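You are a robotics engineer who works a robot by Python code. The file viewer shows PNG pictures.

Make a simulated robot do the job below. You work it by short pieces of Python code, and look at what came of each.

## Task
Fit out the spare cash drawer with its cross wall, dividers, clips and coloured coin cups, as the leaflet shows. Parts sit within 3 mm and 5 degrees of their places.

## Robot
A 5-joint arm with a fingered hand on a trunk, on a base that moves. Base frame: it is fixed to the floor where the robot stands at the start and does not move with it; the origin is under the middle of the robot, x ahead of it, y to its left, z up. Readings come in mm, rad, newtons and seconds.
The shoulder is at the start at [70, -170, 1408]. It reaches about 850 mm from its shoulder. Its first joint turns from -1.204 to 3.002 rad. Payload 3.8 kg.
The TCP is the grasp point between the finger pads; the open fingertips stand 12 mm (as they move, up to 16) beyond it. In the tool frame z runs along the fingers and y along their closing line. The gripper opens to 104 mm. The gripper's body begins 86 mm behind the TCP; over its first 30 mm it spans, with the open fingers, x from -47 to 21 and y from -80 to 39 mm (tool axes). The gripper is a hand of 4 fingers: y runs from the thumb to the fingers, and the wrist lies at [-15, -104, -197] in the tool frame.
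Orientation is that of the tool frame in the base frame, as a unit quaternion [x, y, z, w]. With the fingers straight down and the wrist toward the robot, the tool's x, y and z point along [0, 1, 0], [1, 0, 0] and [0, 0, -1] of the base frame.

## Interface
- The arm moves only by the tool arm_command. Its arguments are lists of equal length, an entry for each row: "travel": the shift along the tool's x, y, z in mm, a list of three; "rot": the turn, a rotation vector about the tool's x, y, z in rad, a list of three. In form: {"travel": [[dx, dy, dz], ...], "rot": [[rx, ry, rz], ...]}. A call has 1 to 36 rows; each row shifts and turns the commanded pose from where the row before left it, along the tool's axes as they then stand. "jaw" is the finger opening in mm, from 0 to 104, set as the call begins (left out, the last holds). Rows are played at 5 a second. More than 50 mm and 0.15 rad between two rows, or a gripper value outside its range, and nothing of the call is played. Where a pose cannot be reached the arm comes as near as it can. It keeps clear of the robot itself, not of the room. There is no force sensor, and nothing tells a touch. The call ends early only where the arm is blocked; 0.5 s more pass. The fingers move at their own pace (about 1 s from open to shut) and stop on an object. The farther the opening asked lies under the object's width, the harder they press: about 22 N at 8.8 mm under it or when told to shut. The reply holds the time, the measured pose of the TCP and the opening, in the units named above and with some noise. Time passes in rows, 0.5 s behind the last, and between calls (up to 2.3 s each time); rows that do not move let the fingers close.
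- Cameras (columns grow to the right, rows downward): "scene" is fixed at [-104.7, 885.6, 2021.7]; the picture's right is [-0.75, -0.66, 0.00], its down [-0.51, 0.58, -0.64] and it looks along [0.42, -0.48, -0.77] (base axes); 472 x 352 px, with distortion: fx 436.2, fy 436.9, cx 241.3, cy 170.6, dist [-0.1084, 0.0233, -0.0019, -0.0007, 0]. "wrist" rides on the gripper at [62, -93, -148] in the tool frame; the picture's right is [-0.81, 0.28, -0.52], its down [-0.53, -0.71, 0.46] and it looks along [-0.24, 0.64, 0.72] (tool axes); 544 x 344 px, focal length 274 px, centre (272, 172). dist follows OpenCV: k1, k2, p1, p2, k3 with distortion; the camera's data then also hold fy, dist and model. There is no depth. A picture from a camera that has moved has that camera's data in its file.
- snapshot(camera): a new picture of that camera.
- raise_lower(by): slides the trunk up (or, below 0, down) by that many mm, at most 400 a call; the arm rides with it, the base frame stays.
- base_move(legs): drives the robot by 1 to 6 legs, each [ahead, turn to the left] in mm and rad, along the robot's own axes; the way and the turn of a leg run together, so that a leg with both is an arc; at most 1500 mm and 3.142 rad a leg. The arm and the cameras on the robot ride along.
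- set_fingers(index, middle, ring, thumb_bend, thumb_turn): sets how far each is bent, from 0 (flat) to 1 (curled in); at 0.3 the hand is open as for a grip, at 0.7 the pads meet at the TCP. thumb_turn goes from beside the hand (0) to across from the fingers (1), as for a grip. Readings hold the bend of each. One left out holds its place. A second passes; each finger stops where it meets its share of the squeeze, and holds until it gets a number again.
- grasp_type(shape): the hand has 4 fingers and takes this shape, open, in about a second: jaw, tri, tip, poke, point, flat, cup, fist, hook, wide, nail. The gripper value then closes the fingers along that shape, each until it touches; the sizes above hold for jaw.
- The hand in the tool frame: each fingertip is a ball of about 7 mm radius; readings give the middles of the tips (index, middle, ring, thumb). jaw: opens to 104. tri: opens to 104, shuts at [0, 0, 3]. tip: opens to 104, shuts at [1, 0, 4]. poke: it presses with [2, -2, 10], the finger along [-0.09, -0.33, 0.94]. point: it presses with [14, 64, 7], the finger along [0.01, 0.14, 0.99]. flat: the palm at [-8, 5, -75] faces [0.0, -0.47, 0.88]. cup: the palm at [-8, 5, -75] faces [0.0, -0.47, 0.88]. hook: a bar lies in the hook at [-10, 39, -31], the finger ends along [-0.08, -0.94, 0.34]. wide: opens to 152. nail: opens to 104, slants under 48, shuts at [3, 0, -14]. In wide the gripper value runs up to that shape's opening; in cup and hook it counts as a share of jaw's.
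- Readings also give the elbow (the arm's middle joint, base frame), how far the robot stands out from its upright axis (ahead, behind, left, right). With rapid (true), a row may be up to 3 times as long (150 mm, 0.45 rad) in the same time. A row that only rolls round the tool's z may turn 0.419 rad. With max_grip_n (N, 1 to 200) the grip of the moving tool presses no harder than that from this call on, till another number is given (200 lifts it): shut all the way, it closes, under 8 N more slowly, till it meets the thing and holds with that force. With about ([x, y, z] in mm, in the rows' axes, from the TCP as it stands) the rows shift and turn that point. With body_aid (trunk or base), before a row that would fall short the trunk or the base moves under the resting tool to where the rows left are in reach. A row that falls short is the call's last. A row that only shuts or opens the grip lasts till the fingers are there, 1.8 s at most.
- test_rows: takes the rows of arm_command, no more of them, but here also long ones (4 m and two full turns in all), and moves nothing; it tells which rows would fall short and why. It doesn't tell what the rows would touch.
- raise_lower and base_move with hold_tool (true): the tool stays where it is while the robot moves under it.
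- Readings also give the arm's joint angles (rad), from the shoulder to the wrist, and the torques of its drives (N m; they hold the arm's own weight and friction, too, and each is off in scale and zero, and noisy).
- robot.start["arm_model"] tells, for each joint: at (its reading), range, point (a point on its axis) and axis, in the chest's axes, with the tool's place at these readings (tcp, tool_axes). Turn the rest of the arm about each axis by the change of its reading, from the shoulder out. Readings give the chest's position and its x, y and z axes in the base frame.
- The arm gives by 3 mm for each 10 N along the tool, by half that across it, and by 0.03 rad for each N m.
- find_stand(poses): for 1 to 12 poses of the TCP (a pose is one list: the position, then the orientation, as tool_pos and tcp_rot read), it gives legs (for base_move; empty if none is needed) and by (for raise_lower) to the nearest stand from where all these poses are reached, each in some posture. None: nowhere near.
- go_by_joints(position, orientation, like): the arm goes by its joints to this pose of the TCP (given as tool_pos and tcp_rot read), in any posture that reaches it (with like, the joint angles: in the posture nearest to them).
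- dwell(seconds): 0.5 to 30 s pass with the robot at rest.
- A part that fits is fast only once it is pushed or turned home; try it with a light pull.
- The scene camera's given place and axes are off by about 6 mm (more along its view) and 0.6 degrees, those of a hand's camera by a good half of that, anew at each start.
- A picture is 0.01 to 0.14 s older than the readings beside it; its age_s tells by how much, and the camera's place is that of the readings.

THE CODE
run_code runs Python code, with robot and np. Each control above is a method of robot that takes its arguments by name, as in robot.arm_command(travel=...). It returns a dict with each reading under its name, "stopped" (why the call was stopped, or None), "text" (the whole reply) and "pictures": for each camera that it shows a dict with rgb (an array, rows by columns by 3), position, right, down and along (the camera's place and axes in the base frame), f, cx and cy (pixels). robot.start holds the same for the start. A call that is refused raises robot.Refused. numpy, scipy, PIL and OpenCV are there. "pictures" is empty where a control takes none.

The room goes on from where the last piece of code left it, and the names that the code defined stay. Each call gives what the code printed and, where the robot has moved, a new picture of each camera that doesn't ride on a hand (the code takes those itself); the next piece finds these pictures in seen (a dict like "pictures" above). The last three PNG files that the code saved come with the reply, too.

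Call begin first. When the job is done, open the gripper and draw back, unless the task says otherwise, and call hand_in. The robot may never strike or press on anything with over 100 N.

Request:
begin()

```text
The code runs in /workdir/runs/start0.
t: 0.0
tool_pos: [448.8, -425.6, 1029.0]
tcp_rot: [0.707, 0.707, 0.0, -0.001]
opening: 103.5
shape: jaw
bend: [0.3, 0.3, 0.3, 0.3, 0.97]
fingertips: [[6.4, 57.7, 3.4], [-10.3, 59.0, 3.8], [-28.1, 59.0, 0.3], [0.5, -58.5, 2.2]]
joint angles: [-0.925, 1.955, 0.0, 1.843, 0.0, -0.271, 1.955]
joint torques: [8.73, 7.57, 0.04, -1.14, 0.07, -0.22, 0.06]
elbow: [186.2, -481.9, 1461.0]
trunk travel left (down, up): [-860.0, 80.0]
robot x, y, heading: [-3.1, -2.0, 0.003]
stands out: [525.0, 272.0, 309.0, 556.0]
chest position: [0.0, 0.4, 1407.5]
chest axes: [[1.0, 0.0, 0.0], [0.0, 1.0, 0.0003], [0.0, -0.0003, 1.0]]
at 0 s; pictures: scene
```

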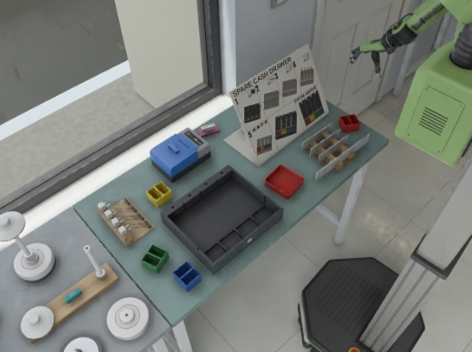

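```python
import pprint
s=robot.start
for k,v in s.items():
    if k!='pictures': print(k, ':', v)
print({k:{kk:(vv if kk!='rgb' else vv.shape) for kk,vv in v.items()} for k,v in s['pictures'].items()})
from PIL import Image
def save(p,name,scale=3,crop=None):
    im=Image.fromarray(p['rgb'] if isinstance(p,dict) else p)
    if crop: im=im.crop(crop)
    im=im.resize((int(im.width*scale),int(im.height*scale)),Image.LANCZOS)
    im.save(name)
save(s['pictures']['scene'],'scene.png',3)
r=robot.snapshot(camera='wrist')
print(r['text'])
save(r['pictures']['wrist'],'w.png',2)
print([m for m in dir(robot) if not m.startswith('_')])
```

```text
stopped : None
text : t: 0.0
tool_pos: [448.8, -425.6, 1029.0]
tcp_rot: [0.707, 0.707, 0.0, -0.001]
opening: 103.5
shape: jaw
bend: [0.3, 0.3, 0.3, 0.3, 0.97]
fingertips: [[6.4, 57.7, 3.4], [-10.3, 59.0, 3.8], [-28.1, 59.0, 0.3], [0.5, -58.5, 2.2]]
joint angles: [-0.925, 1.955, 0.0, 1.843, 0.0, -0.271, 1.955]
joint torques: [8.73, 7.57, 0.04, -1.14, 0.07, -0.22, 0.06]
elbow: [186.2, -481.9, 1461.0]
trunk travel left (down, up): [-860.0, 80.0]
robot x, y, heading: [-3.1, -2.0, 0.003]
stands out: [525.0, 272.0, 309.0, 556.0]
chest position: [0.0, 0.4, 1407.5]
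chest axes: [[1.0, 0.0, 0.0], [0.0, 1.0, 0.0003], [0.0, -0.0003, 1.0]]
t : 0.0
tool_pos : [448.8, -425.6, 1029.0]
tcp_rot : [0.707, 0.707, 0.0, -0.001]
opening : 103.5
shape : jaw
bend : [0.3, 0.3, 0.3, 0.3, 0.97]
fingertips : [[6.4, 57.7, 3.4], [-10.3, 59.0, 3.8], [-28.1, 59.0, 0.3], [0.5, -58.5, 2.2]]
joint angles : [-0.925, 1.955, 0.0, 1.843, 0.0, -0.271, 1.955]
joint torques : [8.73, 7.57, 0.04, -1.14, 0.07, -0.22, 0.06]
elbow : [186.2, -481.9, 1461.0]
trunk travel left (down, up) : [-860.0, 80.0]
robot x, y, heading : [-3.1, -2.0, 0.003]
stands out : [525.0, 272.0, 309.0, 556.0]
chest position : [0.0, 0.4, 1407.5]
chest axes : [[1.0, 0.0, 0.0], [0.0, 1.0, 0.0003], [0.0, -0.0003, 1.0]]
arm_model : {'at': [-0.92502, 1.95425, 0.0, 1.8422, 0.0, -0.27122, 1.95425], 'range': [[-1.15192, 2.96706], [-0.40143, 2.56563], [0.0, 0.0], [0.03491, 2.51327], [0.0, 0.0], [-2.00713, 2.00713], [-3.00197, 3.00197]], 'point': [[69.9, -100.0, 0.1], [69.9, -169.2, 0.1], [100.4, -263.6, 23.1], [189.2, -484.0, 53.0], [247.9, -488.0, -22.2], [344.2, -440.1, -182.1], [377.3, -440.1, -226.1]], 'axis': [[0.0, -1.0, 0.0003], [-0.6019, 0.0002, 0.7986], [0.0, 0.0, 0.0], [0.7406, 0.3743, 0.5581], [0.0, 0.0, 0.0], [0.7406, 0.3743, 0.5581], [0.6018, -0.0001, -0.7986]], 'slides': [False, False, False, False, False, False, False], 'tcp': [448.7, -425.1, -379.4], 'tool_axes': [[-0.0001, 1.0, -0.0002], [1.0, 0.0001, 0.0], [0.0, -0.0002, -1.0]]}
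{'scene': {'position': array([-104.7,  885.6, 2021.7]), 'right': array([-0.7477, -0.6641,  0.    ]), 'down': array([-0.5109,  0.5752, -0.6389]), 'along': array([ 0.4243, -0.4777, -0.7693]), 'f': 436.2, 'cx': 241.3, 'cy': 170.6, 'fy': 436.9, 'dist': array([-0.1084,  0.0233, -0.0019, -0.0007,  0.    ]), 'model': 'radial', 'age_s': 0.065, 'rgb': (352, 472, 3)}, 'wrist': {'position': array([ 356.4, -363.7, 1176.2]), 'right': array([ 0.2743, -0.8109,  0.5171]), 'down': array([-0.7129, -0.5323, -0.4566]), 'along': array([ 0.6453, -0.2435, -0.724 ]), 'f': 273.5, 'cx': 272.0, 'cy': 172.0, 'age_s': 0.039, 'rgb': (344, 544, 3)}}
taken
['Refused', 'start']
at 0 s; pictures: scene.png, w.png
```

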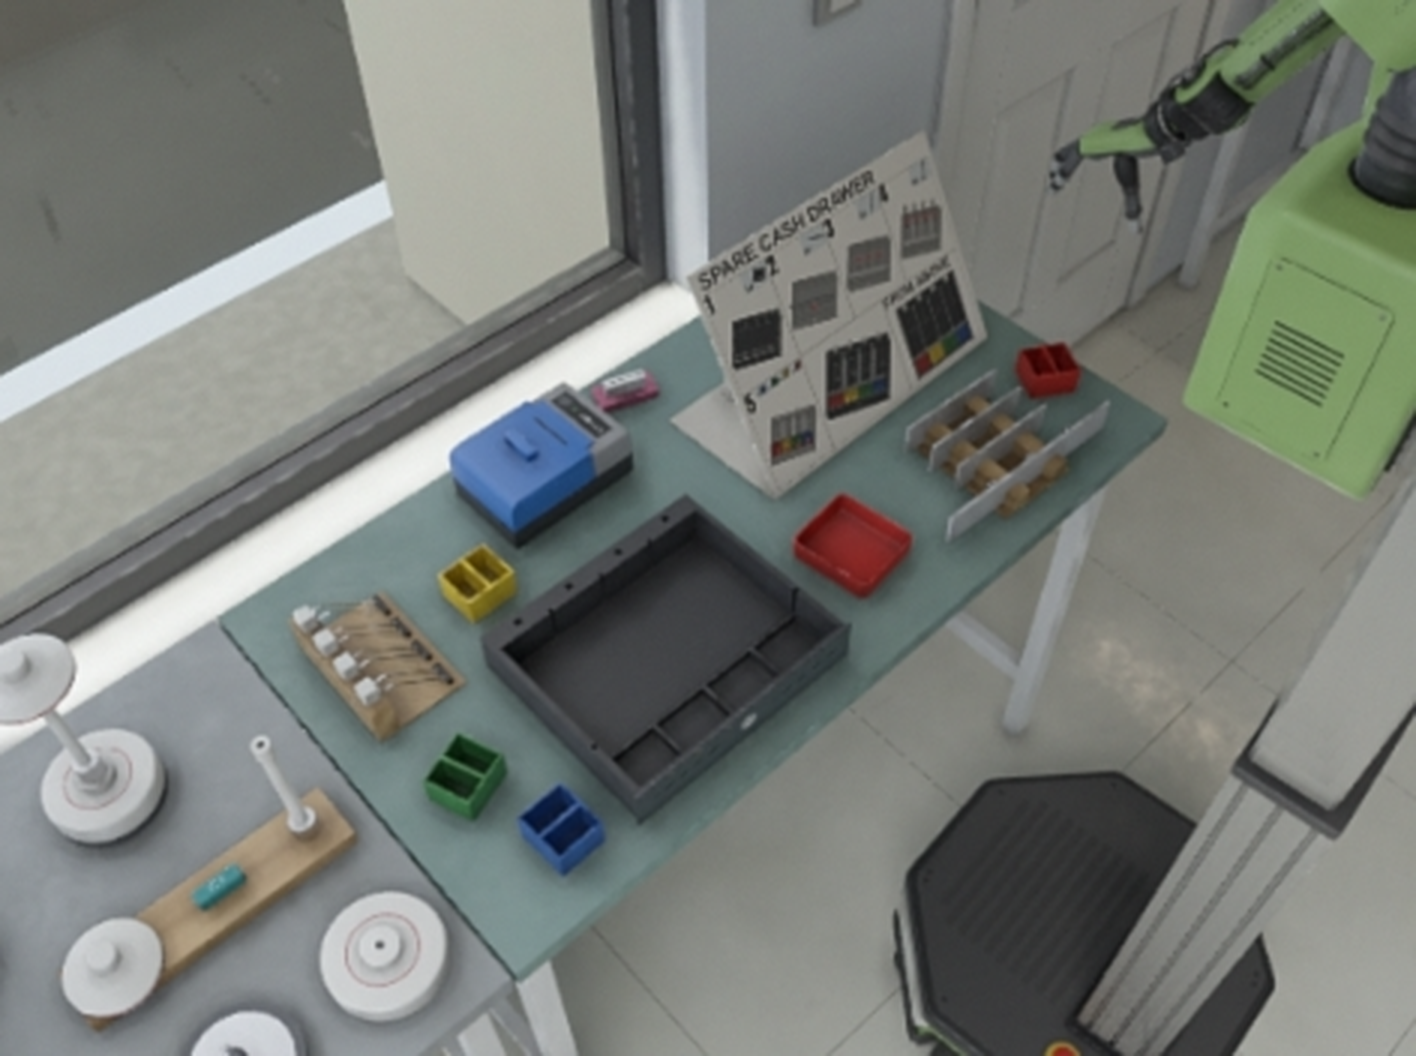

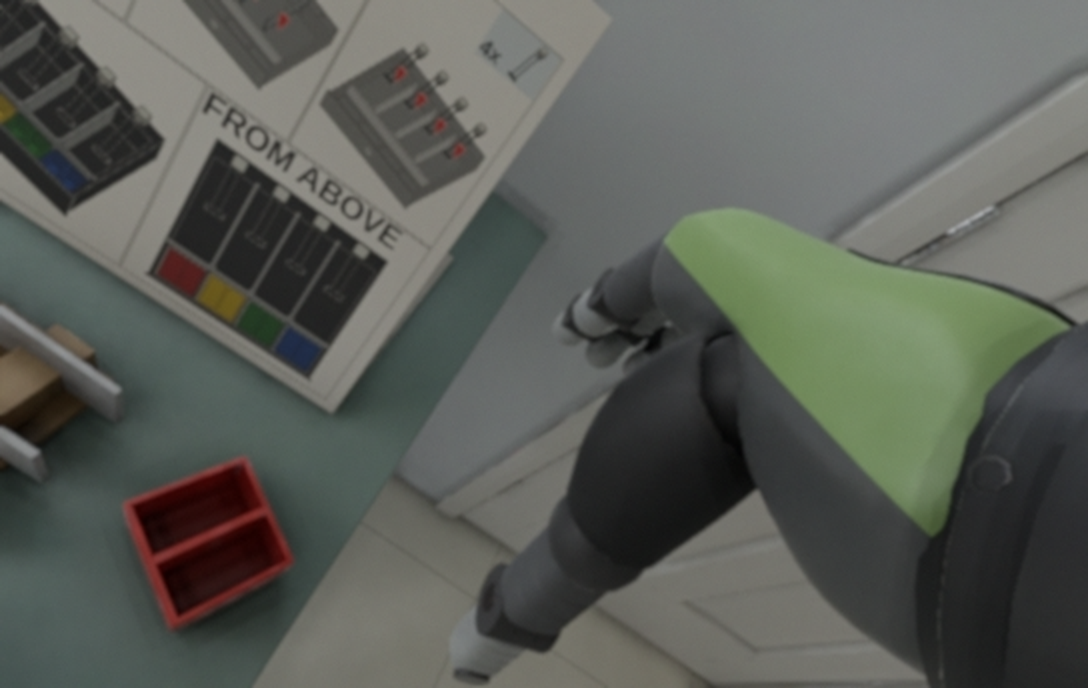

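```python
import cv2, time
from scipy.spatial.transform import Rotation as Rot
from scipy.optimize import least_squares
np.set_printoptions(precision=3,suppress=True,linewidth=150)
def camK(p):
    return np.array([[p['f'],0,p['cx']],[0,p.get('fy',p['f']),p['cy']],[0,0,1.]]), np.array(p.get('dist',np.zeros(5)),float)
def camR(p):
    M=np.array([p['right'],p['down'],p['along']],float)
    u,_,vt=np.linalg.svd(M); return u@vt
def ray(p,uv):
    K,d=camK(p)
    x=cv2.undistortPoints(np.array([[uv]],float),K,d)[0,0]
    v=camR(p).T@np.array([x[0],x[1],1.]); return np.array(p['position'],float), v/np.linalg.norm(v)
def proj(p,X):
    K,d=camK(p); X=np.atleast_2d(np.array(X,float))
    Xc=(X-p['position'])@camR(p).T
    uv,_=cv2.projectPoints(Xc,np.zeros(3),np.zeros(3),K,d); return uv[:,0]
def onz(p,uv,z):
    o,v=ray(p,uv); return o+v*(z-o[2])/v[2]
def tri(obs):
    A=np.zeros((3,3));b=np.zeros(3)
    for p,uv in obs:
        o,v=ray(p,uv);M=np.eye(3)-np.outer(v,v);A+=M;b+=M@o
    X=np.linalg.solve(A,b)
    return X,[np.round(proj(p,X)[0]-uv,1) for p,uv in obs]
S0=s['pictures']['scene'];W0=r['pictures']['wrist']
print(tri([(S0,(988/3,335/3)),(W0,(333/2,412/2))]))
for n,uv in dict(t1=(1165,425),t2=(518,978),t3=(220,620),d1=(688,497),d2=(850,625),d3=(640,800),d4=(484,640),red=(1048,360),yel=(477,572),grn=(465,765),blu=(562,820),clip=(375,660),rack=(1000,450),tray=(852,540)).items():
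    print(n,[onz(S0,np.array(uv)/3,z) for z in (750,800,850)])
AM=s['arm_model']
JI=[0,1,3,5,6]
def fk(q,chest=np.zeros(3),Rc=np.eye(3),full=False):
    R=np.eye(3);t=np.zeros(3);pts=[]
    for k,i in enumerate(JI):
        a=np.array(AM['axis'][i]);a=a/np.linalg.norm(a);p=np.array(AM['point'][i])
        pts.append(Rc@(R@p+t)+chest)
        Ri=Rot.from_rotvec(a*(q[k]-AM['at'][i])).as_matrix()
        t=t+R@(p-Ri@p);R=R@Ri
    P=Rc@(R@np.array(AM['tcp'])+t)+chest
    T=np.array(AM['tool_axes']).T;u,_,vt=np.linalg.svd(T);T=u@vt
    if full: return P,Rc@R@T,np.array(pts)
    return P,Rc@R@T
print(fk(np.array(s['joint angles'])[JI],np.array(s['chest position']),full=True))
print(robot.test_rows(travel=[[100,0,0]],rot=[[0,0,0]])['text'])
print(robot.test_rows(travel=[[0,100,0]],rot=[[0,0,0]])['text'])
print(robot.test_rows(travel=[[0,0,100]],rot=[[0,0,0]])['text'])
print(robot.test_rows(travel=[[0,0,0]],rot=[[0,0,0.5]])['text'])
```

```text
(array([ 522.361, -362.839,  791.398]), [array([-1.7, -1.7]), array([-3.9,  6.4])])
t1 [array([ 250.649, -414.834,  750.   ]), array([ 236.677, -363.705,  800.   ]), array([ 222.706, -312.575,  850.   ])]
t2 [array([351.244, 678.512, 750.   ]), array([333.318, 686.654, 800.   ]), array([315.391, 694.797, 850.   ])]
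t3 [array([936.451, 624.071, 750.   ]), array([895.516, 634.354, 800.   ]), array([854.581, 644.636, 850.   ])]
d1 [array([647.149, 108.052, 750.   ]), array([617.589, 138.623, 800.   ]), array([588.028, 169.195, 850.   ])]
d2 [array([370.003, 126.828, 750.   ]), array([351.339, 156.661, 800.   ]), array([332.675, 186.494, 850.   ])]
d3 [array([397.111, 456.232, 750.   ]), array([377.381, 473.114, 800.   ]), array([357.651, 489.996, 850.   ])]
d4 [array([677.337, 428.976, 750.   ]), array([646.59 , 446.929, 800.   ]), array([615.842, 464.882, 850.   ])]
red [array([ 439.157, -414.993,  750.   ]), array([ 417.774, -363.857,  800.   ]), array([ 396.391, -312.721,  850.   ])]
yel [array([758.633, 367.666, 750.   ]), array([724.689, 388.03 , 800.   ]), array([690.745, 408.394, 850.   ])]
grn [array([569.383, 554.138, 750.   ]), array([542.88 , 567.171, 800.   ]), array([516.376, 580.203, 850.   ])]
blu [array([442.583, 528.781, 750.   ]), array([421.065, 542.81 , 800.   ]), array([399.547, 556.84 , 850.   ])]
clip [array([751.398, 533.37 , 750.   ]), array([717.738, 547.219, 800.   ]), array([684.079, 561.067, 850.   ])]
rack [array([ 394.032, -225.531,  750.   ]), array([ 374.423, -181.844,  800.   ]), array([ 354.814, -138.157,  850.   ])]
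tray [array([447.407,  24.278, 750.   ]), array([425.699,  58.143, 800.   ]), array([403.992,  92.008, 850.   ])]
(array([ 448.696, -424.201, 1028.181]), array([[-0.001,  1.   , -0.   ],
       [ 1.   ,  0.001,  0.001],
       [ 0.001, -0.   , -1.   ]]), array([[  69.9  ,  -99.6  , 1407.6  ],
       [  69.9  , -168.8  , 1407.6  ],
       [ 189.387, -483.505, 1460.644],
       [ 344.276, -439.409, 1225.507],
       [ 377.36 , -439.357, 1181.495]]))
would fall short: row 1 (row 1: the arm can't take that pose from this posture; short by 88.0 mm and 0.0 rad; no clear posture reaches the last pose from here; with body_aid the robot looks for a place from which the rows are in reach)
fingertips at the last pose, as now bent (base frame): [[507.0, -319.0, 1025.0], [508.0, -336.0, 1024.0], [508.0, -353.0, 1028.0], [390.0, -325.0, 1026.0]]
would fall short: row 1 (row 1: the arm can't take that pose from this posture; short by 98.0 mm and 0.0 rad; the last pose is in reach with the trunk moved by -600.0 mm; with body_aid the robot looks for a place from which the rows are in reach)
fingertips at the last pose, as now bent (base frame): [[607.0, -419.0, 1025.0], [608.0, -436.0, 1024.0], [608.0, -453.0, 1028.0], [490.0, -425.0, 1026.0]]
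would fall short: row 1 (row 1: the arm can't take that pose from this posture; short by 99.0 mm and 0.0 rad; the last pose is in reach with the trunk moved by -100.0 mm; with body_aid the robot looks for a place from which the rows are in reach)
fingertips at the last pose, as now bent (base frame): [[507.0, -419.0, 925.0], [508.0, -436.0, 924.0], [508.0, -453.0, 928.0], [390.0, -425.0, 926.0]]
would fall short: row 1 (row 1: the arm can't take that pose from this posture; short by 2.0 mm and 0.419 rad; no clear posture reaches the last pose from here; it does with the tool turned by [0.227, -0.122, 0.0] rad about the base axes; with body_aid the robot looks for a place from which the rows are in reach)
fingertips at the last pose, as now bent (base frame): [[502.0, -448.0, 1025.0], [495.0, -463.0, 1024.0], [487.0, -478.0, 1028.0], [397.0, -397.0, 1026.0]]
at 0 s; pictures: scene
```

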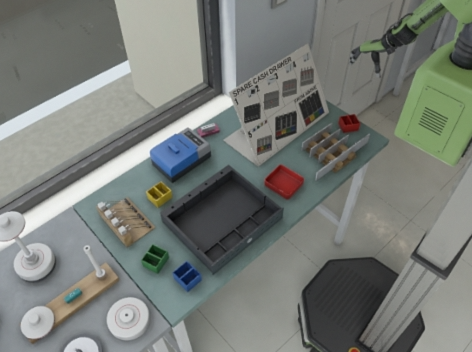

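```python
QLO=np.array([AM['range'][i][0] for i in JI]);QHI=np.array([AM['range'][i][1] for i in JI])
q00=np.array([AM['at'][i] for i in JI])
_,R00,pts00=fk(q00,full=True);P00=np.array(AM['tcp'])
SH=pts00[1].copy()
WT=R00.T@(pts00[3]-P00); A6=R00.T@np.array(AM['axis'][6]);A6/=np.linalg.norm(A6)
print('wrist in tool',WT,A6)
def Rdown(yaw):  # yaw 0: tool y along +x
    return Rot.from_euler('z',yaw).as_matrix()@np.array([[0,1,0],[1,0,0],[0,0,-1.]])
def ik6(xy,R,seeds=None,n=12):
    # chest frame: find q and z
    sols=[]
    rng=np.random.default_rng(0)
    if seeds is None: seeds=[q00]+[rng.uniform(QLO,QHI) for _ in range(n)]
    for q0 in seeds:
        def f(q):
            P,Rr=fk(q); return np.r_[(P[:2]-xy)/300,Rot.from_matrix(R.T@Rr).as_rotvec()]
        o=least_squares(f,np.clip(q0,QLO+1e-3,QHI-1e-3),bounds=(QLO,QHI),max_nfev=40)
        if o.cost<1e-8 and not any(np.abs(o.x-x).max()<0.02 for x,_ in sols):
            sols.append((o.x,fk(o.x)[0][2]))
    return sols
# analytic constraint
j1_0=np.array(AM['axis'][1]);j1_0/=np.linalg.norm(j1_0)
U=pts00[2]-SH; off=U@j1_0; Lu=np.sqrt(U@U-off**2); Lf=np.linalg.norm(pts00[3]-pts00[2])
print(off,Lu,Lf,(pts00[3]-SH)@np.array(AM['axis'][3]))
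t0=time.time();print(ik6(np.array([448.7,-425.1]),Rdown(0)),time.time()-t0)
```

```text
wrist in tool [ -15.029 -104.502 -197.297] [-0.     0.602  0.799]
-29.623014454858158 339.4884637430369 284.99863157566216 0.06288999999995898
[(array([-0.925,  1.954,  1.842, -0.271,  1.954]), np.float64(-379.3972135260999))] 0.5274844169616699
at 0 s; pictures: none, as the robot has not moved
```

```python
from scipy.optimize import brentq
AX=[np.array(AM['axis'][i])/np.linalg.norm(AM['axis'][i]) for i in JI]
PT=[np.array(AM['point'][i],float) for i in JI]
def _rot(a,t):
    K=np.array([[0,-a[2],a[1]],[a[2],0,-a[0]],[-a[1],a[0],0]]); return np.eye(3)+np.sin(t)*K+(1-np.cos(t))*K@K
def fkJ(q):
    R=np.eye(3);t=np.zeros(3);pts=[];axs=[]
    for k in range(5):
        pts.append(R@PT[k]+t);axs.append(R@AX[k])
        Ri=_rot(AX[k],q[k]-q00[k]); t=t+R@(PT[k]-Ri@PT[k]);R=R@Ri
    P=R@P00+t;pts=np.array(pts);axs=np.array(axs)
    J=np.vstack([np.cross(axs,P-pts).T,axs.T])
    return P,R@R00,J,pts
def sang(u,v,ax): 
    u=u-ax*(u@ax);v=v-ax*(v@ax);return np.arctan2(np.cross(u,v)@ax,u@v)
def wrap(a): return (a+np.pi)%(2*np.pi)-np.pi
def ik_lm(P,R,q0,wz=1.0,wr=300.,it=40):
    q=np.array(q0,float);Wt=np.array([1,1,wz,wr,wr,wr]) if np.isscalar(wr) else np.r_[1,1,wz,wr]
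    for i in range(it):
        p,r_,J,_=fkJ(q)
        e=np.r_[P-p,Rot.from_matrix(R@r_.T).as_rotvec()]
        Jw=J*Wt[:,None];ew=e*Wt
        dq=np.linalg.solve(Jw.T@Jw+np.eye(5)*(1+0.02*ew@ew),Jw.T@ew)
        m=np.abs(dq).max()
        if m>0.4:dq*=0.4/m
        q=np.clip(q+dq,QLO,QHI)
        if m<1e-6:break
    p,r_,J,_=fkJ(q)
    return q,np.r_[P-p,Rot.from_matrix(R@r_.T).as_rotvec()]
def ik_all(xy,R):
    # all (q,z) for tcp xy in chest frame
    a=R@A6; w=np.r_[xy,0]+R@WT-SH
    zs=np.linspace(-700,350,211)
    out=[]
    def geo(z,s1,s2):
        d=np.array([w[0]+0*z,w[1]+0*z,z]).T
        n=np.cross(d,a);n=s1*n/(np.linalg.norm(n,axis=-1,keepdims=True)+1e-12)
        j=np.cross(n,[0,1,0]);j=s2*j/(np.linalg.norm(j,axis=-1,keepdims=True)+1e-12)
        u=np.cross(n,j)*SG
        E=off*j+Lu*u
        return np.linalg.norm(d-E,axis=-1)-Lf,n,j,E,d
    for s1 in(1,-1):
        for s2 in(1,-1):
            f=geo(zs,s1,s2)[0]
            for i in np.where(f[:-1]*f[1:]<0)[0]:
                z=brentq(lambda z:geo(z,s1,s2)[0],zs[i],zs[i+1])
                e,n,j,E,d=geo(z,s1,s2)
                if abs(e)>0.1: continue
                q=q00.copy()
                d0=sang(AX[1],j,AX[0]);R0=_rot(AX[0],d0)
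                d1=sang(R0@AX[2],n,j);R1=_rot(j,d1)@R0
                d2=sang(R1@(PT[3]-PT[2]),d-E,n);R2=_rot(n,d2)@R1
                d3=sang(R2@AX[4],a,n);R3=_rot(n,d3)@R2
                d4=sang(R3@R00[:,0],R[:,0],a)
                q=q00+[d0,d1,d2,d3,d4]
                mid=(QLO+QHI)/2;q=mid+wrap(q-mid)
                if (q<QLO).any() or (q>QHI).any():continue
                out.append((q,z-w[2]))
    return out
SG=np.sign(np.cross(AX[2],AX[1])@U)
print(ik_all(np.array([448.7,-425.1]),Rdown(0.01)))
for yaw in [0.02,30,60,90,-30,-60]:
    print('yaw',yaw,' rows x, cols y; z rel chest')
    ys=np.arange(-600,301,100)
    print('     '+''.join('%12d'%y for y in ys))
    for x in range(250,751,100):
        print('%4d '%x+''.join('%12s'%('/'.join('%d'%z for q,z in ik_all(np.array([x,y]),Rdown(np.radians(yaw))) if z<-100)) for y in ys))
```

```text
[(array([-0.923,  1.951,  1.839, -0.262,  1.944]), np.float64(-379.21584305437756))]
yaw 0.02  rows x, cols y; z rel chest
             -600        -500        -400        -300        -200        -100           0         100         200         300
 250         -499        -531        -526        -473                                                                        
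 350         -433        -458        -439        -369                                                                        
 450         -347        -382        -373        -337                                                                        
 550         -214        -292        -308                                                                                    
 650                     -113        -205                                                                                    
 750                                                                                                                         
yaw 30  rows x, cols y; z rel chest
             -600        -500        -400        -300        -200        -100           0         100         200         300
 250         -449        -496        -500        -462                                                                        
 350         -383        -436        -439        -397                                                                        
 450         -264        -346        -356        -316        -197                    -478                                    
 550                     -170        -217        -165                                -402                                    
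 650                                                                                                                         
 750                                                                                                                         
yaw 60  rows x, cols y; z rel chest
             -600        -500        -400        -300        -200        -100           0         100         200         300
 250                                             -454        -377                                                            
 350         -313        -400        -420        -394        -305                                                            
 450                     -281        -317        -283                                                                        
 550                                                                                                                         
 650                                                                                                                         
 750                                                                                                                         
yaw 90  rows x, cols y; z rel chest
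             -600        -500        -400        -300        -200        -100           0         100         200         300
 250                                                         -376                                                            
 350                                 -405        -381        -274                                                            
 450                     -212        -274        -214                                                                        
 550                                                                                                                         
 650                                                                                                                         
 750                                                                                                                         
yaw -30  rows x, cols y; z rel chest
             -600        -500        -400        -300        -200        -100           0         100         200         300
 250         -524        -565                                                                                                
 350         -448        -449   -668/-416        -450                                                                        
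 450         -396                                -449                                                                        
 550                                             -368                                                                        
 650                                 -546                                                                                    
 750                                                                                                                         
yaw -60  rows x, cols y; z rel chest
             -600        -500        -400        -300        -200        -100           0         100         200         300
 250                     -553        -453                                                                                    
 350                     -594        -470                                                                                    
 450                     -564        -415                                                                                    
 550         -510        -463                                                                                                
 650                                                                                                                         
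 750
at 0 s; pictures: none, as the robot has not moved
```

```python
print(tri([(S0,(924/3,132/3)),(W0,(612/2,18/2))]))
print(tri([(S0,(1017/3,352/3)),(W0,(247/2,459/2))]))
print(tri([(S0,(1108/3,402/3)),(W0,(44/2,452/2))]))
print(tri([(S0,(993/3,372/3)),(W0,(122/2,390/2))]))
LOG=[];PICS={}
last=robot.start
def rec(r):
    global last
    if 'tool_pos' in r:
        last=r;LOG.append({k:v for k,v in r.items() if k not in('pictures','text')})
    return r
def brief(r=None):
    r=r or last
    print('t',r['t'],'stop',r.get('stopped'),'tcp',r['tool_pos'],'rot',r['tcp_rot'],'open',r['opening'],'q',np.array(r['joint angles'])[JI],'chest',r['chest position'],'base',r['robot x, y, heading'])
def snap(name,scale=2,cam='wrist'):
    r=robot.snapshot(camera=cam);p=r['pictures'][cam];p['state']={k:v for k,v in last.items() if k not in('pictures','text')};PICS[name]=p
    if scale: save(p,name+'.png',scale)
    return p
rec(robot.start);W0['state']=LOG[0];PICS['w0']=W0
r=rec(robot.raise_lower(by=70));print(r['text'])
p=snap('w1')
print(robot.snapshot(camera='wrist').keys())
```

```text
(array([ 661.42 , -366.501, 1059.874]), [array([ 0.4, -2.6]), array([-9. ,  4.9])])
(array([ 461.577, -337.016,  813.086]), [array([-1.8, -1.3]), array([-3.8,  7.1])])
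(array([ 353.79 , -282.253,  873.816]), [array([-13.6,  -9.2]), array([-59.1,  79.8])])
(array([ 456.945, -265.62 ,  831.635]), [array([-2. , -1.6]), array([-5.7,  8.5])])
t: 1.4
tool_pos: [447.6, -424.2, 1097.9]
tcp_rot: [0.707, 0.707, 0.001, -0.002]
opening: 103.5
shape: jaw
bend: [0.3, 0.3, 0.3, 0.3, 0.97]
fingertips: [[6.4, 57.7, 3.4], [-10.3, 59.0, 3.8], [-28.1, 59.0, 0.3], [0.5, -58.5, 2.2]]
joint angles: [-0.925, 1.953, 0.0, 1.845, 0.0, -0.272, 1.953]
joint torques: [8.64, 7.96, 0.06, -1.42, 0.08, -0.19, 0.1]
elbow: [189.8, -484.8, 1530.6]
trunk travel left (down, up): [-930.0, 10.0]
robot x, y, heading: [-3.1, -2.0, 0.003]
stands out: [524.0, 272.0, 309.0, 556.0]
chest position: [-1.4, -1.5, 1479.0]
chest axes: [[1.0, 0.0, 0.0], [0.0, 1.0, 0.0004], [0.0, -0.0004, 1.0]]
dict_keys(['stopped', 'text', 'taken', 'pictures'])
at 1 s; pictures: scene, w1.png
```

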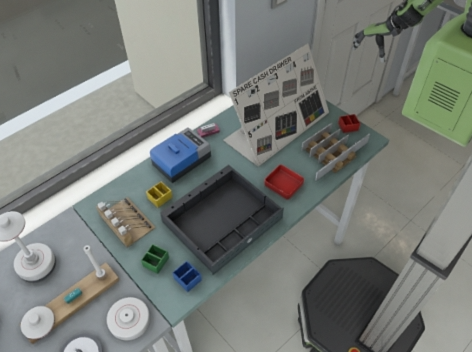

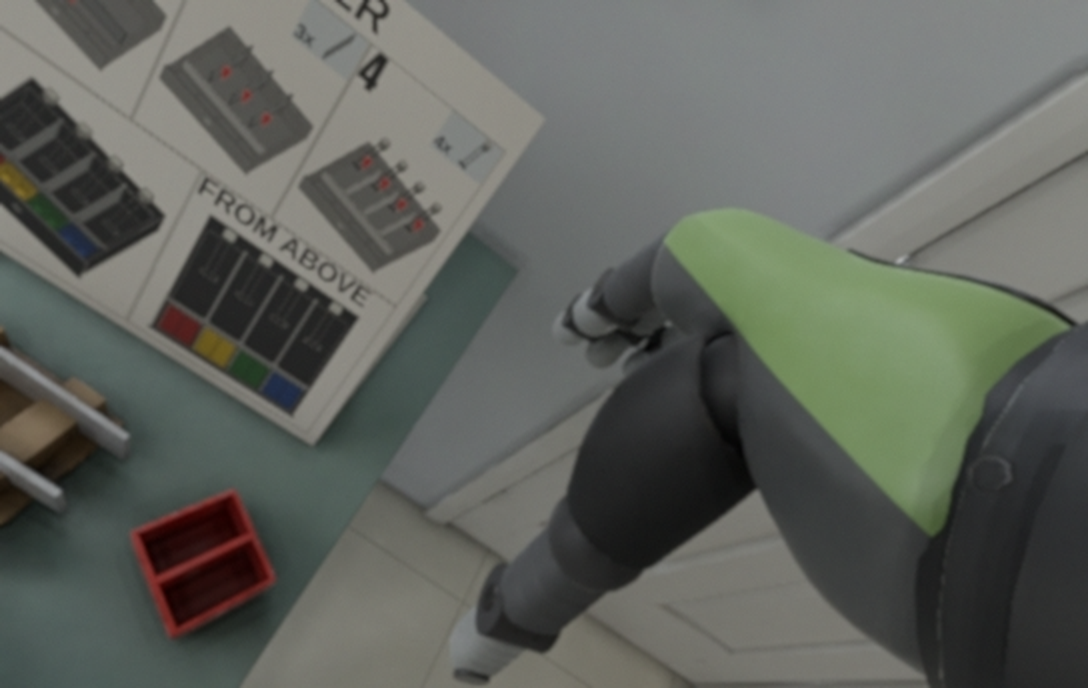

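```python
rs=[rec(robot.dwell(seconds=0.5)) for i in range(10)]
for k in ['tool_pos','tcp_rot','chest position','robot x, y, heading','joint angles','joint torques','elbow']:
    a=np.array([x[k] for x in rs]);print(k,a.mean(0),a.std(0))
ps=[robot.snapshot(camera='wrist')['pictures']['wrist'] for i in range(3)]
for p in ps: print(p['position'],p['right'],p['along'])
def toolRP(r=None):
    r=r or last
    return Rot.from_quat(r['tcp_rot']).as_matrix(),np.array(r['tool_pos'])
R,P=toolRP(); p=ps[-1]
CP=R.T@(p['position']-P);CR=camR(p)@R
print(CP,CR)
```

```text
tool_pos [ 447.92 -424.43 1098.12] [0.04  0.168 0.087]
tcp_rot [ 0.707  0.707  0.    -0.001] [0. 0. 0. 0.]
chest position [  -1.4    -1.37 1479.  ] [0.    0.064 0.   ]
robot x, y, heading [-3.1   -2.     0.003] [0. 0. 0.]
joint angles [-0.925  1.953  0.     1.843  0.    -0.272  1.955] [0. 0. 0. 0. 0. 0. 0.]
joint torques [ 8.597  7.586  0.082 -1.214  0.071 -0.221  0.056] [0.157 0.183 0.028 0.083 0.01  0.022 0.005]
elbow [ 189.8 -484.8 1530.6] [0. 0. 0.]
[ 356.4 -363.3 1247.2] [ 0.276 -0.811  0.516] [ 0.644 -0.242 -0.726]
[ 356.4 -363.3 1247.2] [ 0.276 -0.811  0.516] [ 0.644 -0.242 -0.726]
[ 356.4 -363.3 1247.2] [ 0.276 -0.811  0.516] [ 0.644 -0.242 -0.726]
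[  61.411  -91.711 -148.884] [[-0.81   0.275 -0.518]
 [-0.533 -0.713  0.455]
 [-0.244  0.645  0.724]]
at 6 s; pictures: scene
```

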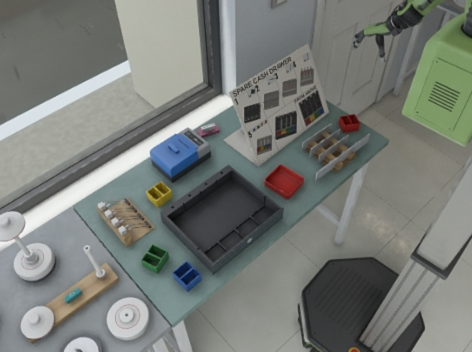

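```python
CP=np.array([62,-93,-148.]);CR=camR(dict(right=[-0.81,0.276,-0.518],down=[-0.533,-0.713,0.456],along=[-0.244,0.645,0.724]))
def Rz(a): return Rot.from_euler('z',a).as_matrix()
def trunk(r=None):
    r=r or last; return 80-r['trunk travel left (down, up)'][1]
def chestnow(r=None):
    r=r or last
    A=np.array(r['chest axes']).T; h=np.arctan2(A[1,0],A[0,0])
    c=np.array(r['chest position'],float); return c,h
def qnow(r=None): return np.array((r or last)['joint angles'])[JI]
def q7(q): return [float(q[0]),float(q[1]),0.,float(q[2]),0.,float(q[3]),float(q[4])]
def fkw(q,c,h):
    P,R,J,pts=fkJ(q);Z=Rz(h);return Z@P+c,Z@R,pts@Z.T+c
def view_ik(cam,target,uv=(200,172),c=None,h=None,seed=None,freez=True,wq=5.):
    if c is None: c,h=chestnow()
    seed=qnow() if seed is None else seed
    d=np.array([(uv[0]-272)/273.5,(uv[1]-172)/273.5,1]);d/=np.linalg.norm(d)
    def f(x):
        cc=np.array([c[0],c[1],x[5] if freez else c[2]])
        P,R,_=fkw(x[:5],cc,h);C=P+R@CP;v=target-C;v/=np.linalg.norm(v)
        return np.r_[C-cam,(R@CR.T@d-v)*1000,(x[:5]-seed)*wq,(x[5]-c[2])*0.02]
    o=least_squares(f,np.r_[np.clip(seed,QLO+.06,QHI-.06),min(c[2],1480)],bounds=(np.r_[QLO+.05,600],np.r_[QHI-.05,1485]),x_scale=[1,1,1,1,1,300])
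    cc=np.array([c[0],c[1],o.x[5] if freez else c[2]])
    P,R,pts=fkw(o.x[:5],cc,h)
    print('q',o.x[:5],'chest z %.0f'%cc[2],'err',o.fun[:6].round(0),'tcp',P.round(0),'toolz',R[:,2],'tooly',R[:,1],'elbow',pts[2].round(0),'wrist',pts[3].round(0))
    return o.x[:5],cc[2]
qa,za=view_ik(np.array([290,-170,1130.]),np.array([590,-150,925.]),uv=(200,172))
qa,za=view_ik(np.array([290,-170,1130.]),np.array([590,-150,925.]),uv=(200,172),freez=False)
qa,za=view_ik(np.array([320,-200,1200.]),np.array([590,-150,925.]),uv=(200,172),freez=False)
```

```text
q [-0.373  2.516  2.463 -0.589  1.966] chest z 1182 err [ 29. -20.   3.  -1.   2.  -1.] tcp [ 479. -219. 1044.] toolz [ 0.391 -0.181 -0.902] tooly [0.811 0.531 0.245] elbow [ 196. -369. 1427.] wrist [ 324. -251. 1202.]
q [-0.492  0.064  1.896 -0.404  1.655] chest z 1479 err [-0.  0.  0.  0. -0.  0.] tcp [ 403. -155.  984.] toolz [ 0.681  0.598 -0.423] tooly [ 0.494 -0.802 -0.337] elbow [ -65. -192. 1167.] wrist [ 209. -188. 1090.]
q [-0.385 -0.171  2.236 -1.124  2.597] chest z 1479 err [ 0.  2.  0.  0. -0. -0.] tcp [ 426. -123. 1068.] toolz [ 0.935  0.289 -0.207] tooly [-0.132 -0.258 -0.957] elbow [ -30. -113. 1158.] wrist [ 250. -139. 1206.]
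at 6 s; pictures: none, as the robot has not moved
```

```python
for cam in ([330,-250,1150.],[350,-220,1130.],[360,-150,1130.],[340,-280,1120.]):
    qa,za=view_ik(np.array(cam),np.array([590,-150,925.]),uv=(200,172),wq=15)
```

```text
q [-0.544  1.894  2.279 -0.379  1.968] chest z 1264 err [ 0. -1.  0. -0. -0. -0.] tcp [ 466. -255. 1024.] toolz [ 0.232  0.277 -0.933] tooly [0.95  0.141 0.278] elbow [ 150. -492. 1341.] wrist [ 324. -339. 1175.]
q [-0.453  2.214  2.317 -0.425  2.168] chest z 1188 err [-0. -1.  0. -0. -0. -0.] tcp [ 490. -238. 1011.] toolz [ 0.261  0.16  -0.952] tooly [0.934 0.207 0.291] elbow [ 184. -442. 1359.] wrist [ 345. -306. 1167.]
q [-0.552  2.516  2.463 -0.768  2.777] chest z 1180 err [ -5. -18.  -0.   0.   1.   0.] tcp [ 478. -212.  998.] toolz [ 0.27   0.211 -0.939] tooly [ 0.958 -0.159  0.24 ] elbow [ 238. -369. 1399.] wrist [ 323. -251. 1154.]
q [-0.506  1.774  2.166 -0.178  1.976] chest z 1231 err [-0. -0.  0. -0. -0. -0.] tcp [ 477. -264.  996.] toolz [ 0.239  0.417 -0.877] tooly [0.945 0.106 0.308] elbow [ 128. -503. 1277.] wrist [ 334. -371. 1132.]
at 6 s; pictures: none, as the robot has not moved
```

```python
def goq(q,show=True):
    c,h=chestnow();P,R,_=fkw(q,c,h)
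    r=rec(robot.go_by_joints(position=P.tolist(),orientation=Rot.from_matrix(R).as_quat().tolist(),like=q7(q)))
    if show: print('wanted',P.round(1),'q',np.round(q,3));brief()
    return r
qa,za=view_ik(np.array([330,-250,1150.]),np.array([590,-150,925.]),uv=(200,172),wq=15)
r=goq(qa);print(r['text'])
p=snap('w2')
```

```text
q [-0.544  1.894  2.279 -0.379  1.968] chest z 1264 err [ 0. -1.  0. -0. -0. -0.] tcp [ 466. -255. 1024.] toolz [ 0.232  0.277 -0.933] tooly [0.95  0.141 0.278] elbow [ 150. -492. 1341.] wrist [ 324. -339. 1175.]
wanted [ 465.7 -255.4 1239.4] q [-0.544  1.894  2.279 -0.379  1.968]
t 8.0 stop None tcp [466.2, -253.7, 1237.8] rot [0.63, 0.755, 0.183, -0.001] open 103.5 q [-0.546  1.902  2.281 -0.384  1.974] chest [-0.9, -1.3, 1479.0] base [-3.1, -2.0, 0.003]
t: 8.0
tool_pos: [466.2, -253.7, 1237.8]
tcp_rot: [0.63, 0.755, 0.183, -0.001]
opening: 103.5
shape: jaw
bend: [0.3, 0.3, 0.3, 0.3, 0.97]
fingertips: [[6.4, 57.7, 3.4], [-10.3, 59.0, 3.8], [-28.1, 59.0, 0.3], [0.5, -58.5, 2.2]]
joint angles: [-0.546, 1.902, 0.0, 2.281, 0.0, -0.384, 1.974]
joint torques: [7.89, 8.45, 0.05, -0.45, 0.08, -0.04, 0.02]
elbow: [151.6, -488.7, 1556.8]
trunk travel left (down, up): [-930.0, 10.0]
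robot x, y, heading: [-3.1, -2.0, 0.003]
stands out: [540.0, 272.0, 309.0, 569.0]
chest position: [-0.9, -1.3, 1479.0]
chest axes: [[1.0, 0.0, -0.0004], [0.0, 1.0, 0.0002], [0.0004, -0.0002, 1.0]]
at 8 s; pictures: scene, w2.png
```

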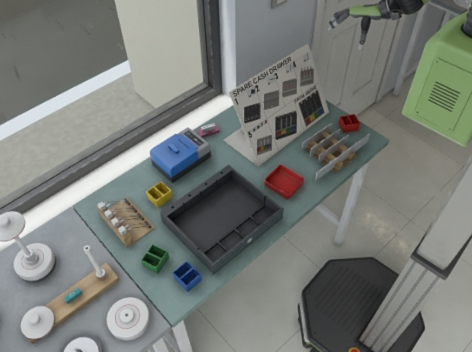

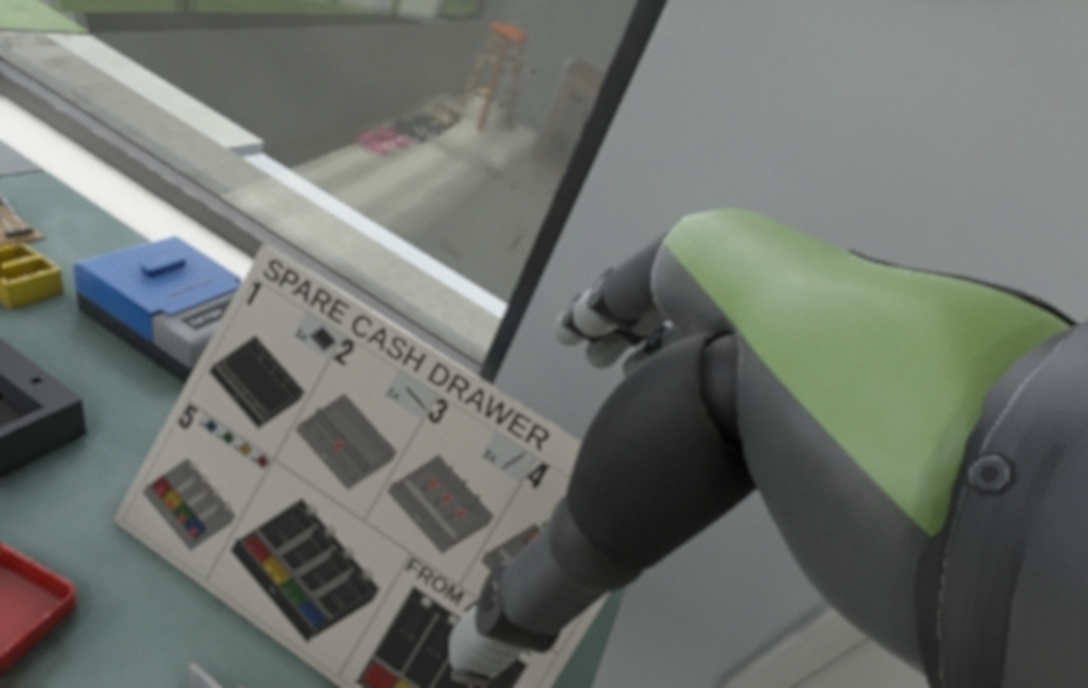

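```python
r=rec(robot.raise_lower(by=-110));brief();p=snap('w3',0)
r=rec(robot.raise_lower(by=-105));brief();p=snap('w4')
def stack(name,n=6):
    ps=[robot.snapshot(camera='wrist')['pictures']['wrist'] for i in range(n)]
    p=ps[-1];print('frame diff',np.abs(ps[0]['rgb'].astype(float)-ps[-1]['rgb']).mean());p['rgb']=np.mean([x['rgb'] for x in ps],0).round().astype(np.uint8);p['state']={k:v for k,v in last.items() if k not in('pictures','text')};PICS[name]=p;return p
p=stack('w4')
def rectify(p,o,ex,ey,w,h,res=0.5):
    xs=np.arange(0,w,res);ys=np.arange(0,h,res)
    X=o+xs[None,:,None]*ex+ys[:,None,None]*ey
    uv=proj(p,X.reshape(-1,3)).reshape(len(ys),len(xs),2).astype(np.float32)
    return cv2.remap(p['rgb'],uv[...,0],uv[...,1],cv2.INTER_CUBIC)
ey=np.array([522-661,0,790-1060.]);ey/=np.linalg.norm(ey)
im=rectify(p,np.array([661,90,1060.])-30*ey,np.array([0,-1,0.]),ey,500,380,0.35)
Image.fromarray(im).save('leaf.png')
```

```text
t 9.8 stop None tcp [467.4, -254.5, 1129.6] rot [0.629, 0.755, 0.185, 0.001] open 103.5 q [-0.541  1.894  2.281 -0.382  1.967] chest [0.2, 0.9, 1367.6] base [-3.1, -2.0, 0.003]
t 11.6 stop None tcp [467.8, -254.0, 1023.3] rot [0.629, 0.755, 0.185, 0.001] open 103.5 q [-0.541  1.894  2.281 -0.382  1.967] chest [0.3, 0.9, 1262.1] base [-3.1, -2.0, 0.003]
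frame diff 1.1209120639534884
at 12 s; pictures: scene, w4.png, leaf.png
```

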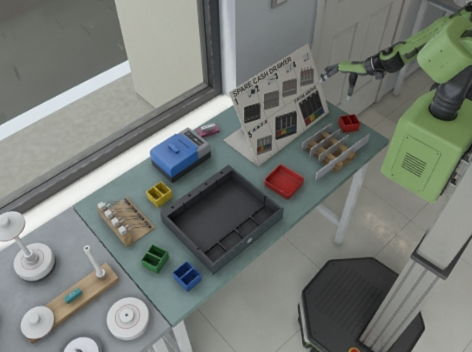

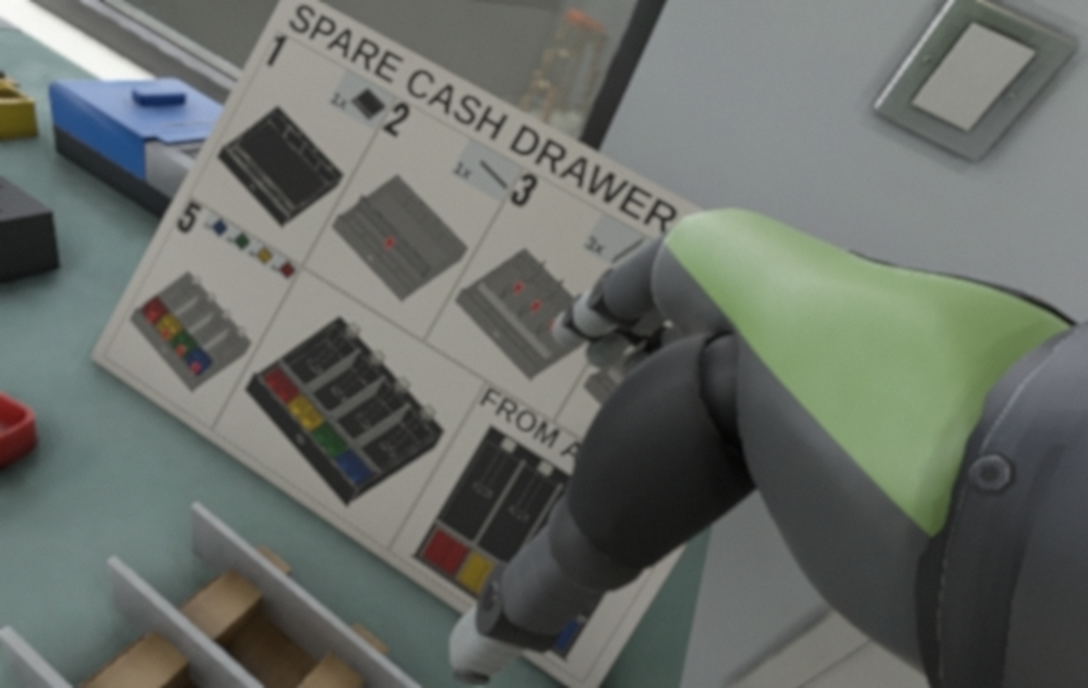

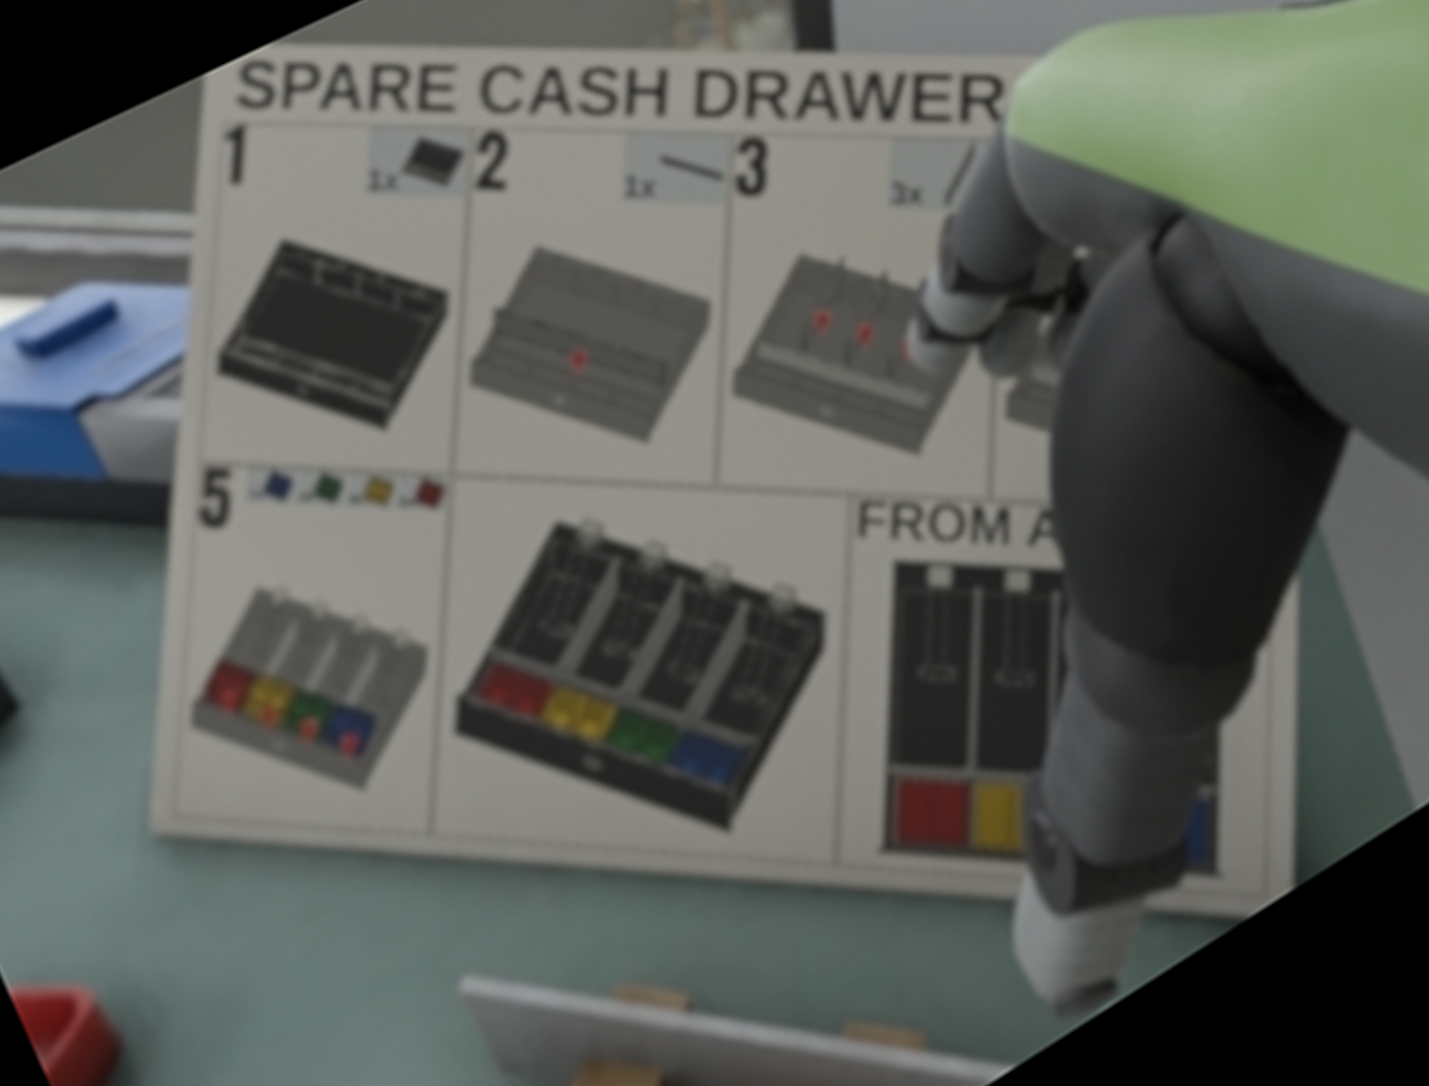

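```python
im=rectify(W0,np.array([661,-130,1060.])-10*ey,np.array([0,-1,0.]),ey,270,370,0.33)
Image.fromarray(im).save('leaf2.png')
for cam in ([300,-280,1100.],[280,-330,1080.],[250,-250,1080.]):
    qa,za=view_ik(np.array(cam),np.array([390,-210,800.]),uv=(150,190),wq=15)
```

```text
q [-0.973  2.045  2.126 -0.351  1.891] chest z 1325 err [-0.  0. -0.  0.  0.  0.] tcp [ 384. -311.  938.] toolz [-0.133  0.048 -0.99 ] tooly [ 0.965  0.236 -0.118] elbow [ 215. -470. 1388.] wrist [ 313. -360. 1144.]
q [-0.962  1.719  1.984 -0.137  1.905] chest z 1328 err [ 0.  1. -0.  0. -0.  0.] tcp [ 357. -339.  911.] toolz [-0.102  0.319 -0.942] tooly [ 0.995  0.025 -0.1  ] elbow [ 128. -504. 1333.] wrist [ 273. -418. 1103.]
q [-0.905  1.697  2.345 -0.717  1.683] chest z 1313 err [ 1. -0.  0. -0.  0. -0.] tcp [ 349. -302.  931.] toolz [ 0.012  0.037 -0.999] tooly [0.999 0.045 0.014] elbow [ 122. -505. 1316.] wrist [ 243. -329. 1126.]
at 12 s; pictures: leaf2.png
```

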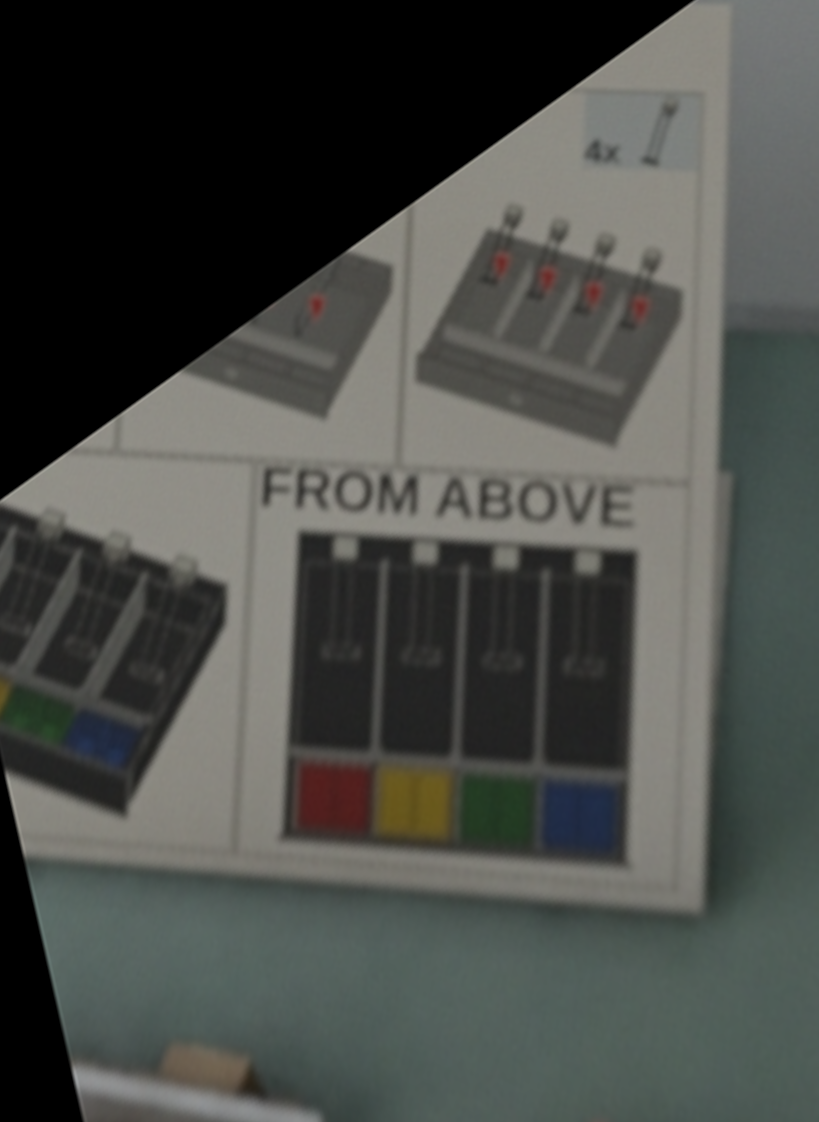

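```python
Z0=1408.0
def setz(z):
    d=z-(Z0+trunk())
    while abs(d)>0.05:
        st=float(np.clip(d,-400,400));r=rec(robot.raise_lower(by=st));d-=st
        if r['stopped']: print('STOP',r['stopped']);break
def goview(q,z,minz=930):
    c,h=chestnow();q0=qnow()
    low=min(fkJ(q0+(q-q0)*t)[0][2] for t in np.linspace(0,1,11))
    need=max(minz-low,min(z,Z0+trunk()))
    if Z0+trunk()<need: setz(min(need,1487))
    goq(q,False);setz(z);brief()
qa,za=view_ik(np.array([300,-280,1100.]),np.array([390,-210,800.]),uv=(150,190),wq=15)
goview(qa,za);p=stack('r1',3);save(p,'r1.png',2)
qa,za=view_ik(np.array([230,-250,1080.]),np.array([390,-200,800.]),uv=(150,190),wq=15)
goview(qa,za);p=stack('r2',3);save(p,'r2.png',2)
```

```text
q [-0.973  2.045  2.126 -0.351  1.891] chest z 1325 err [-0.  0. -0.  0.  0.  0.] tcp [ 384. -311.  938.] toolz [-0.133  0.048 -0.99 ] tooly [ 0.965  0.236 -0.118] elbow [ 215. -470. 1388.] wrist [ 313. -360. 1144.]
t 14.9 stop None tcp [383.6, -312.7, 936.3] rot [0.619, 0.782, -0.021, -0.066] open 103.6 q [-0.972  2.039  2.129 -0.356  1.888] chest [-0.7, -0.4, 1323.9] base [-3.1, -2.0, 0.003]
frame diff 0.8298385487916097
q [-0.863  1.515  2.354 -0.689  1.456] chest z 1323 err [ 3. -0.  1. -0.  0. -0.] tcp [ 341. -297.  938.] toolz [ 0.068  0.039 -0.997] tooly [0.992 0.103 0.072] elbow [  74. -509. 1289.] wrist [ 226. -330. 1126.]
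t 17.3 stop None tcp [342.2, -296.7, 936.9] rot [0.669, 0.743, 0.034, 0.012] open 103.6 q [-0.866  1.522  2.356 -0.695  1.459] chest [0.2, -0.6, 1321.7] base [-3.1, -2.0, 0.003]
frame diff 6.700182398540812
at 17 s; pictures: scene, r1.png, r2.png
```

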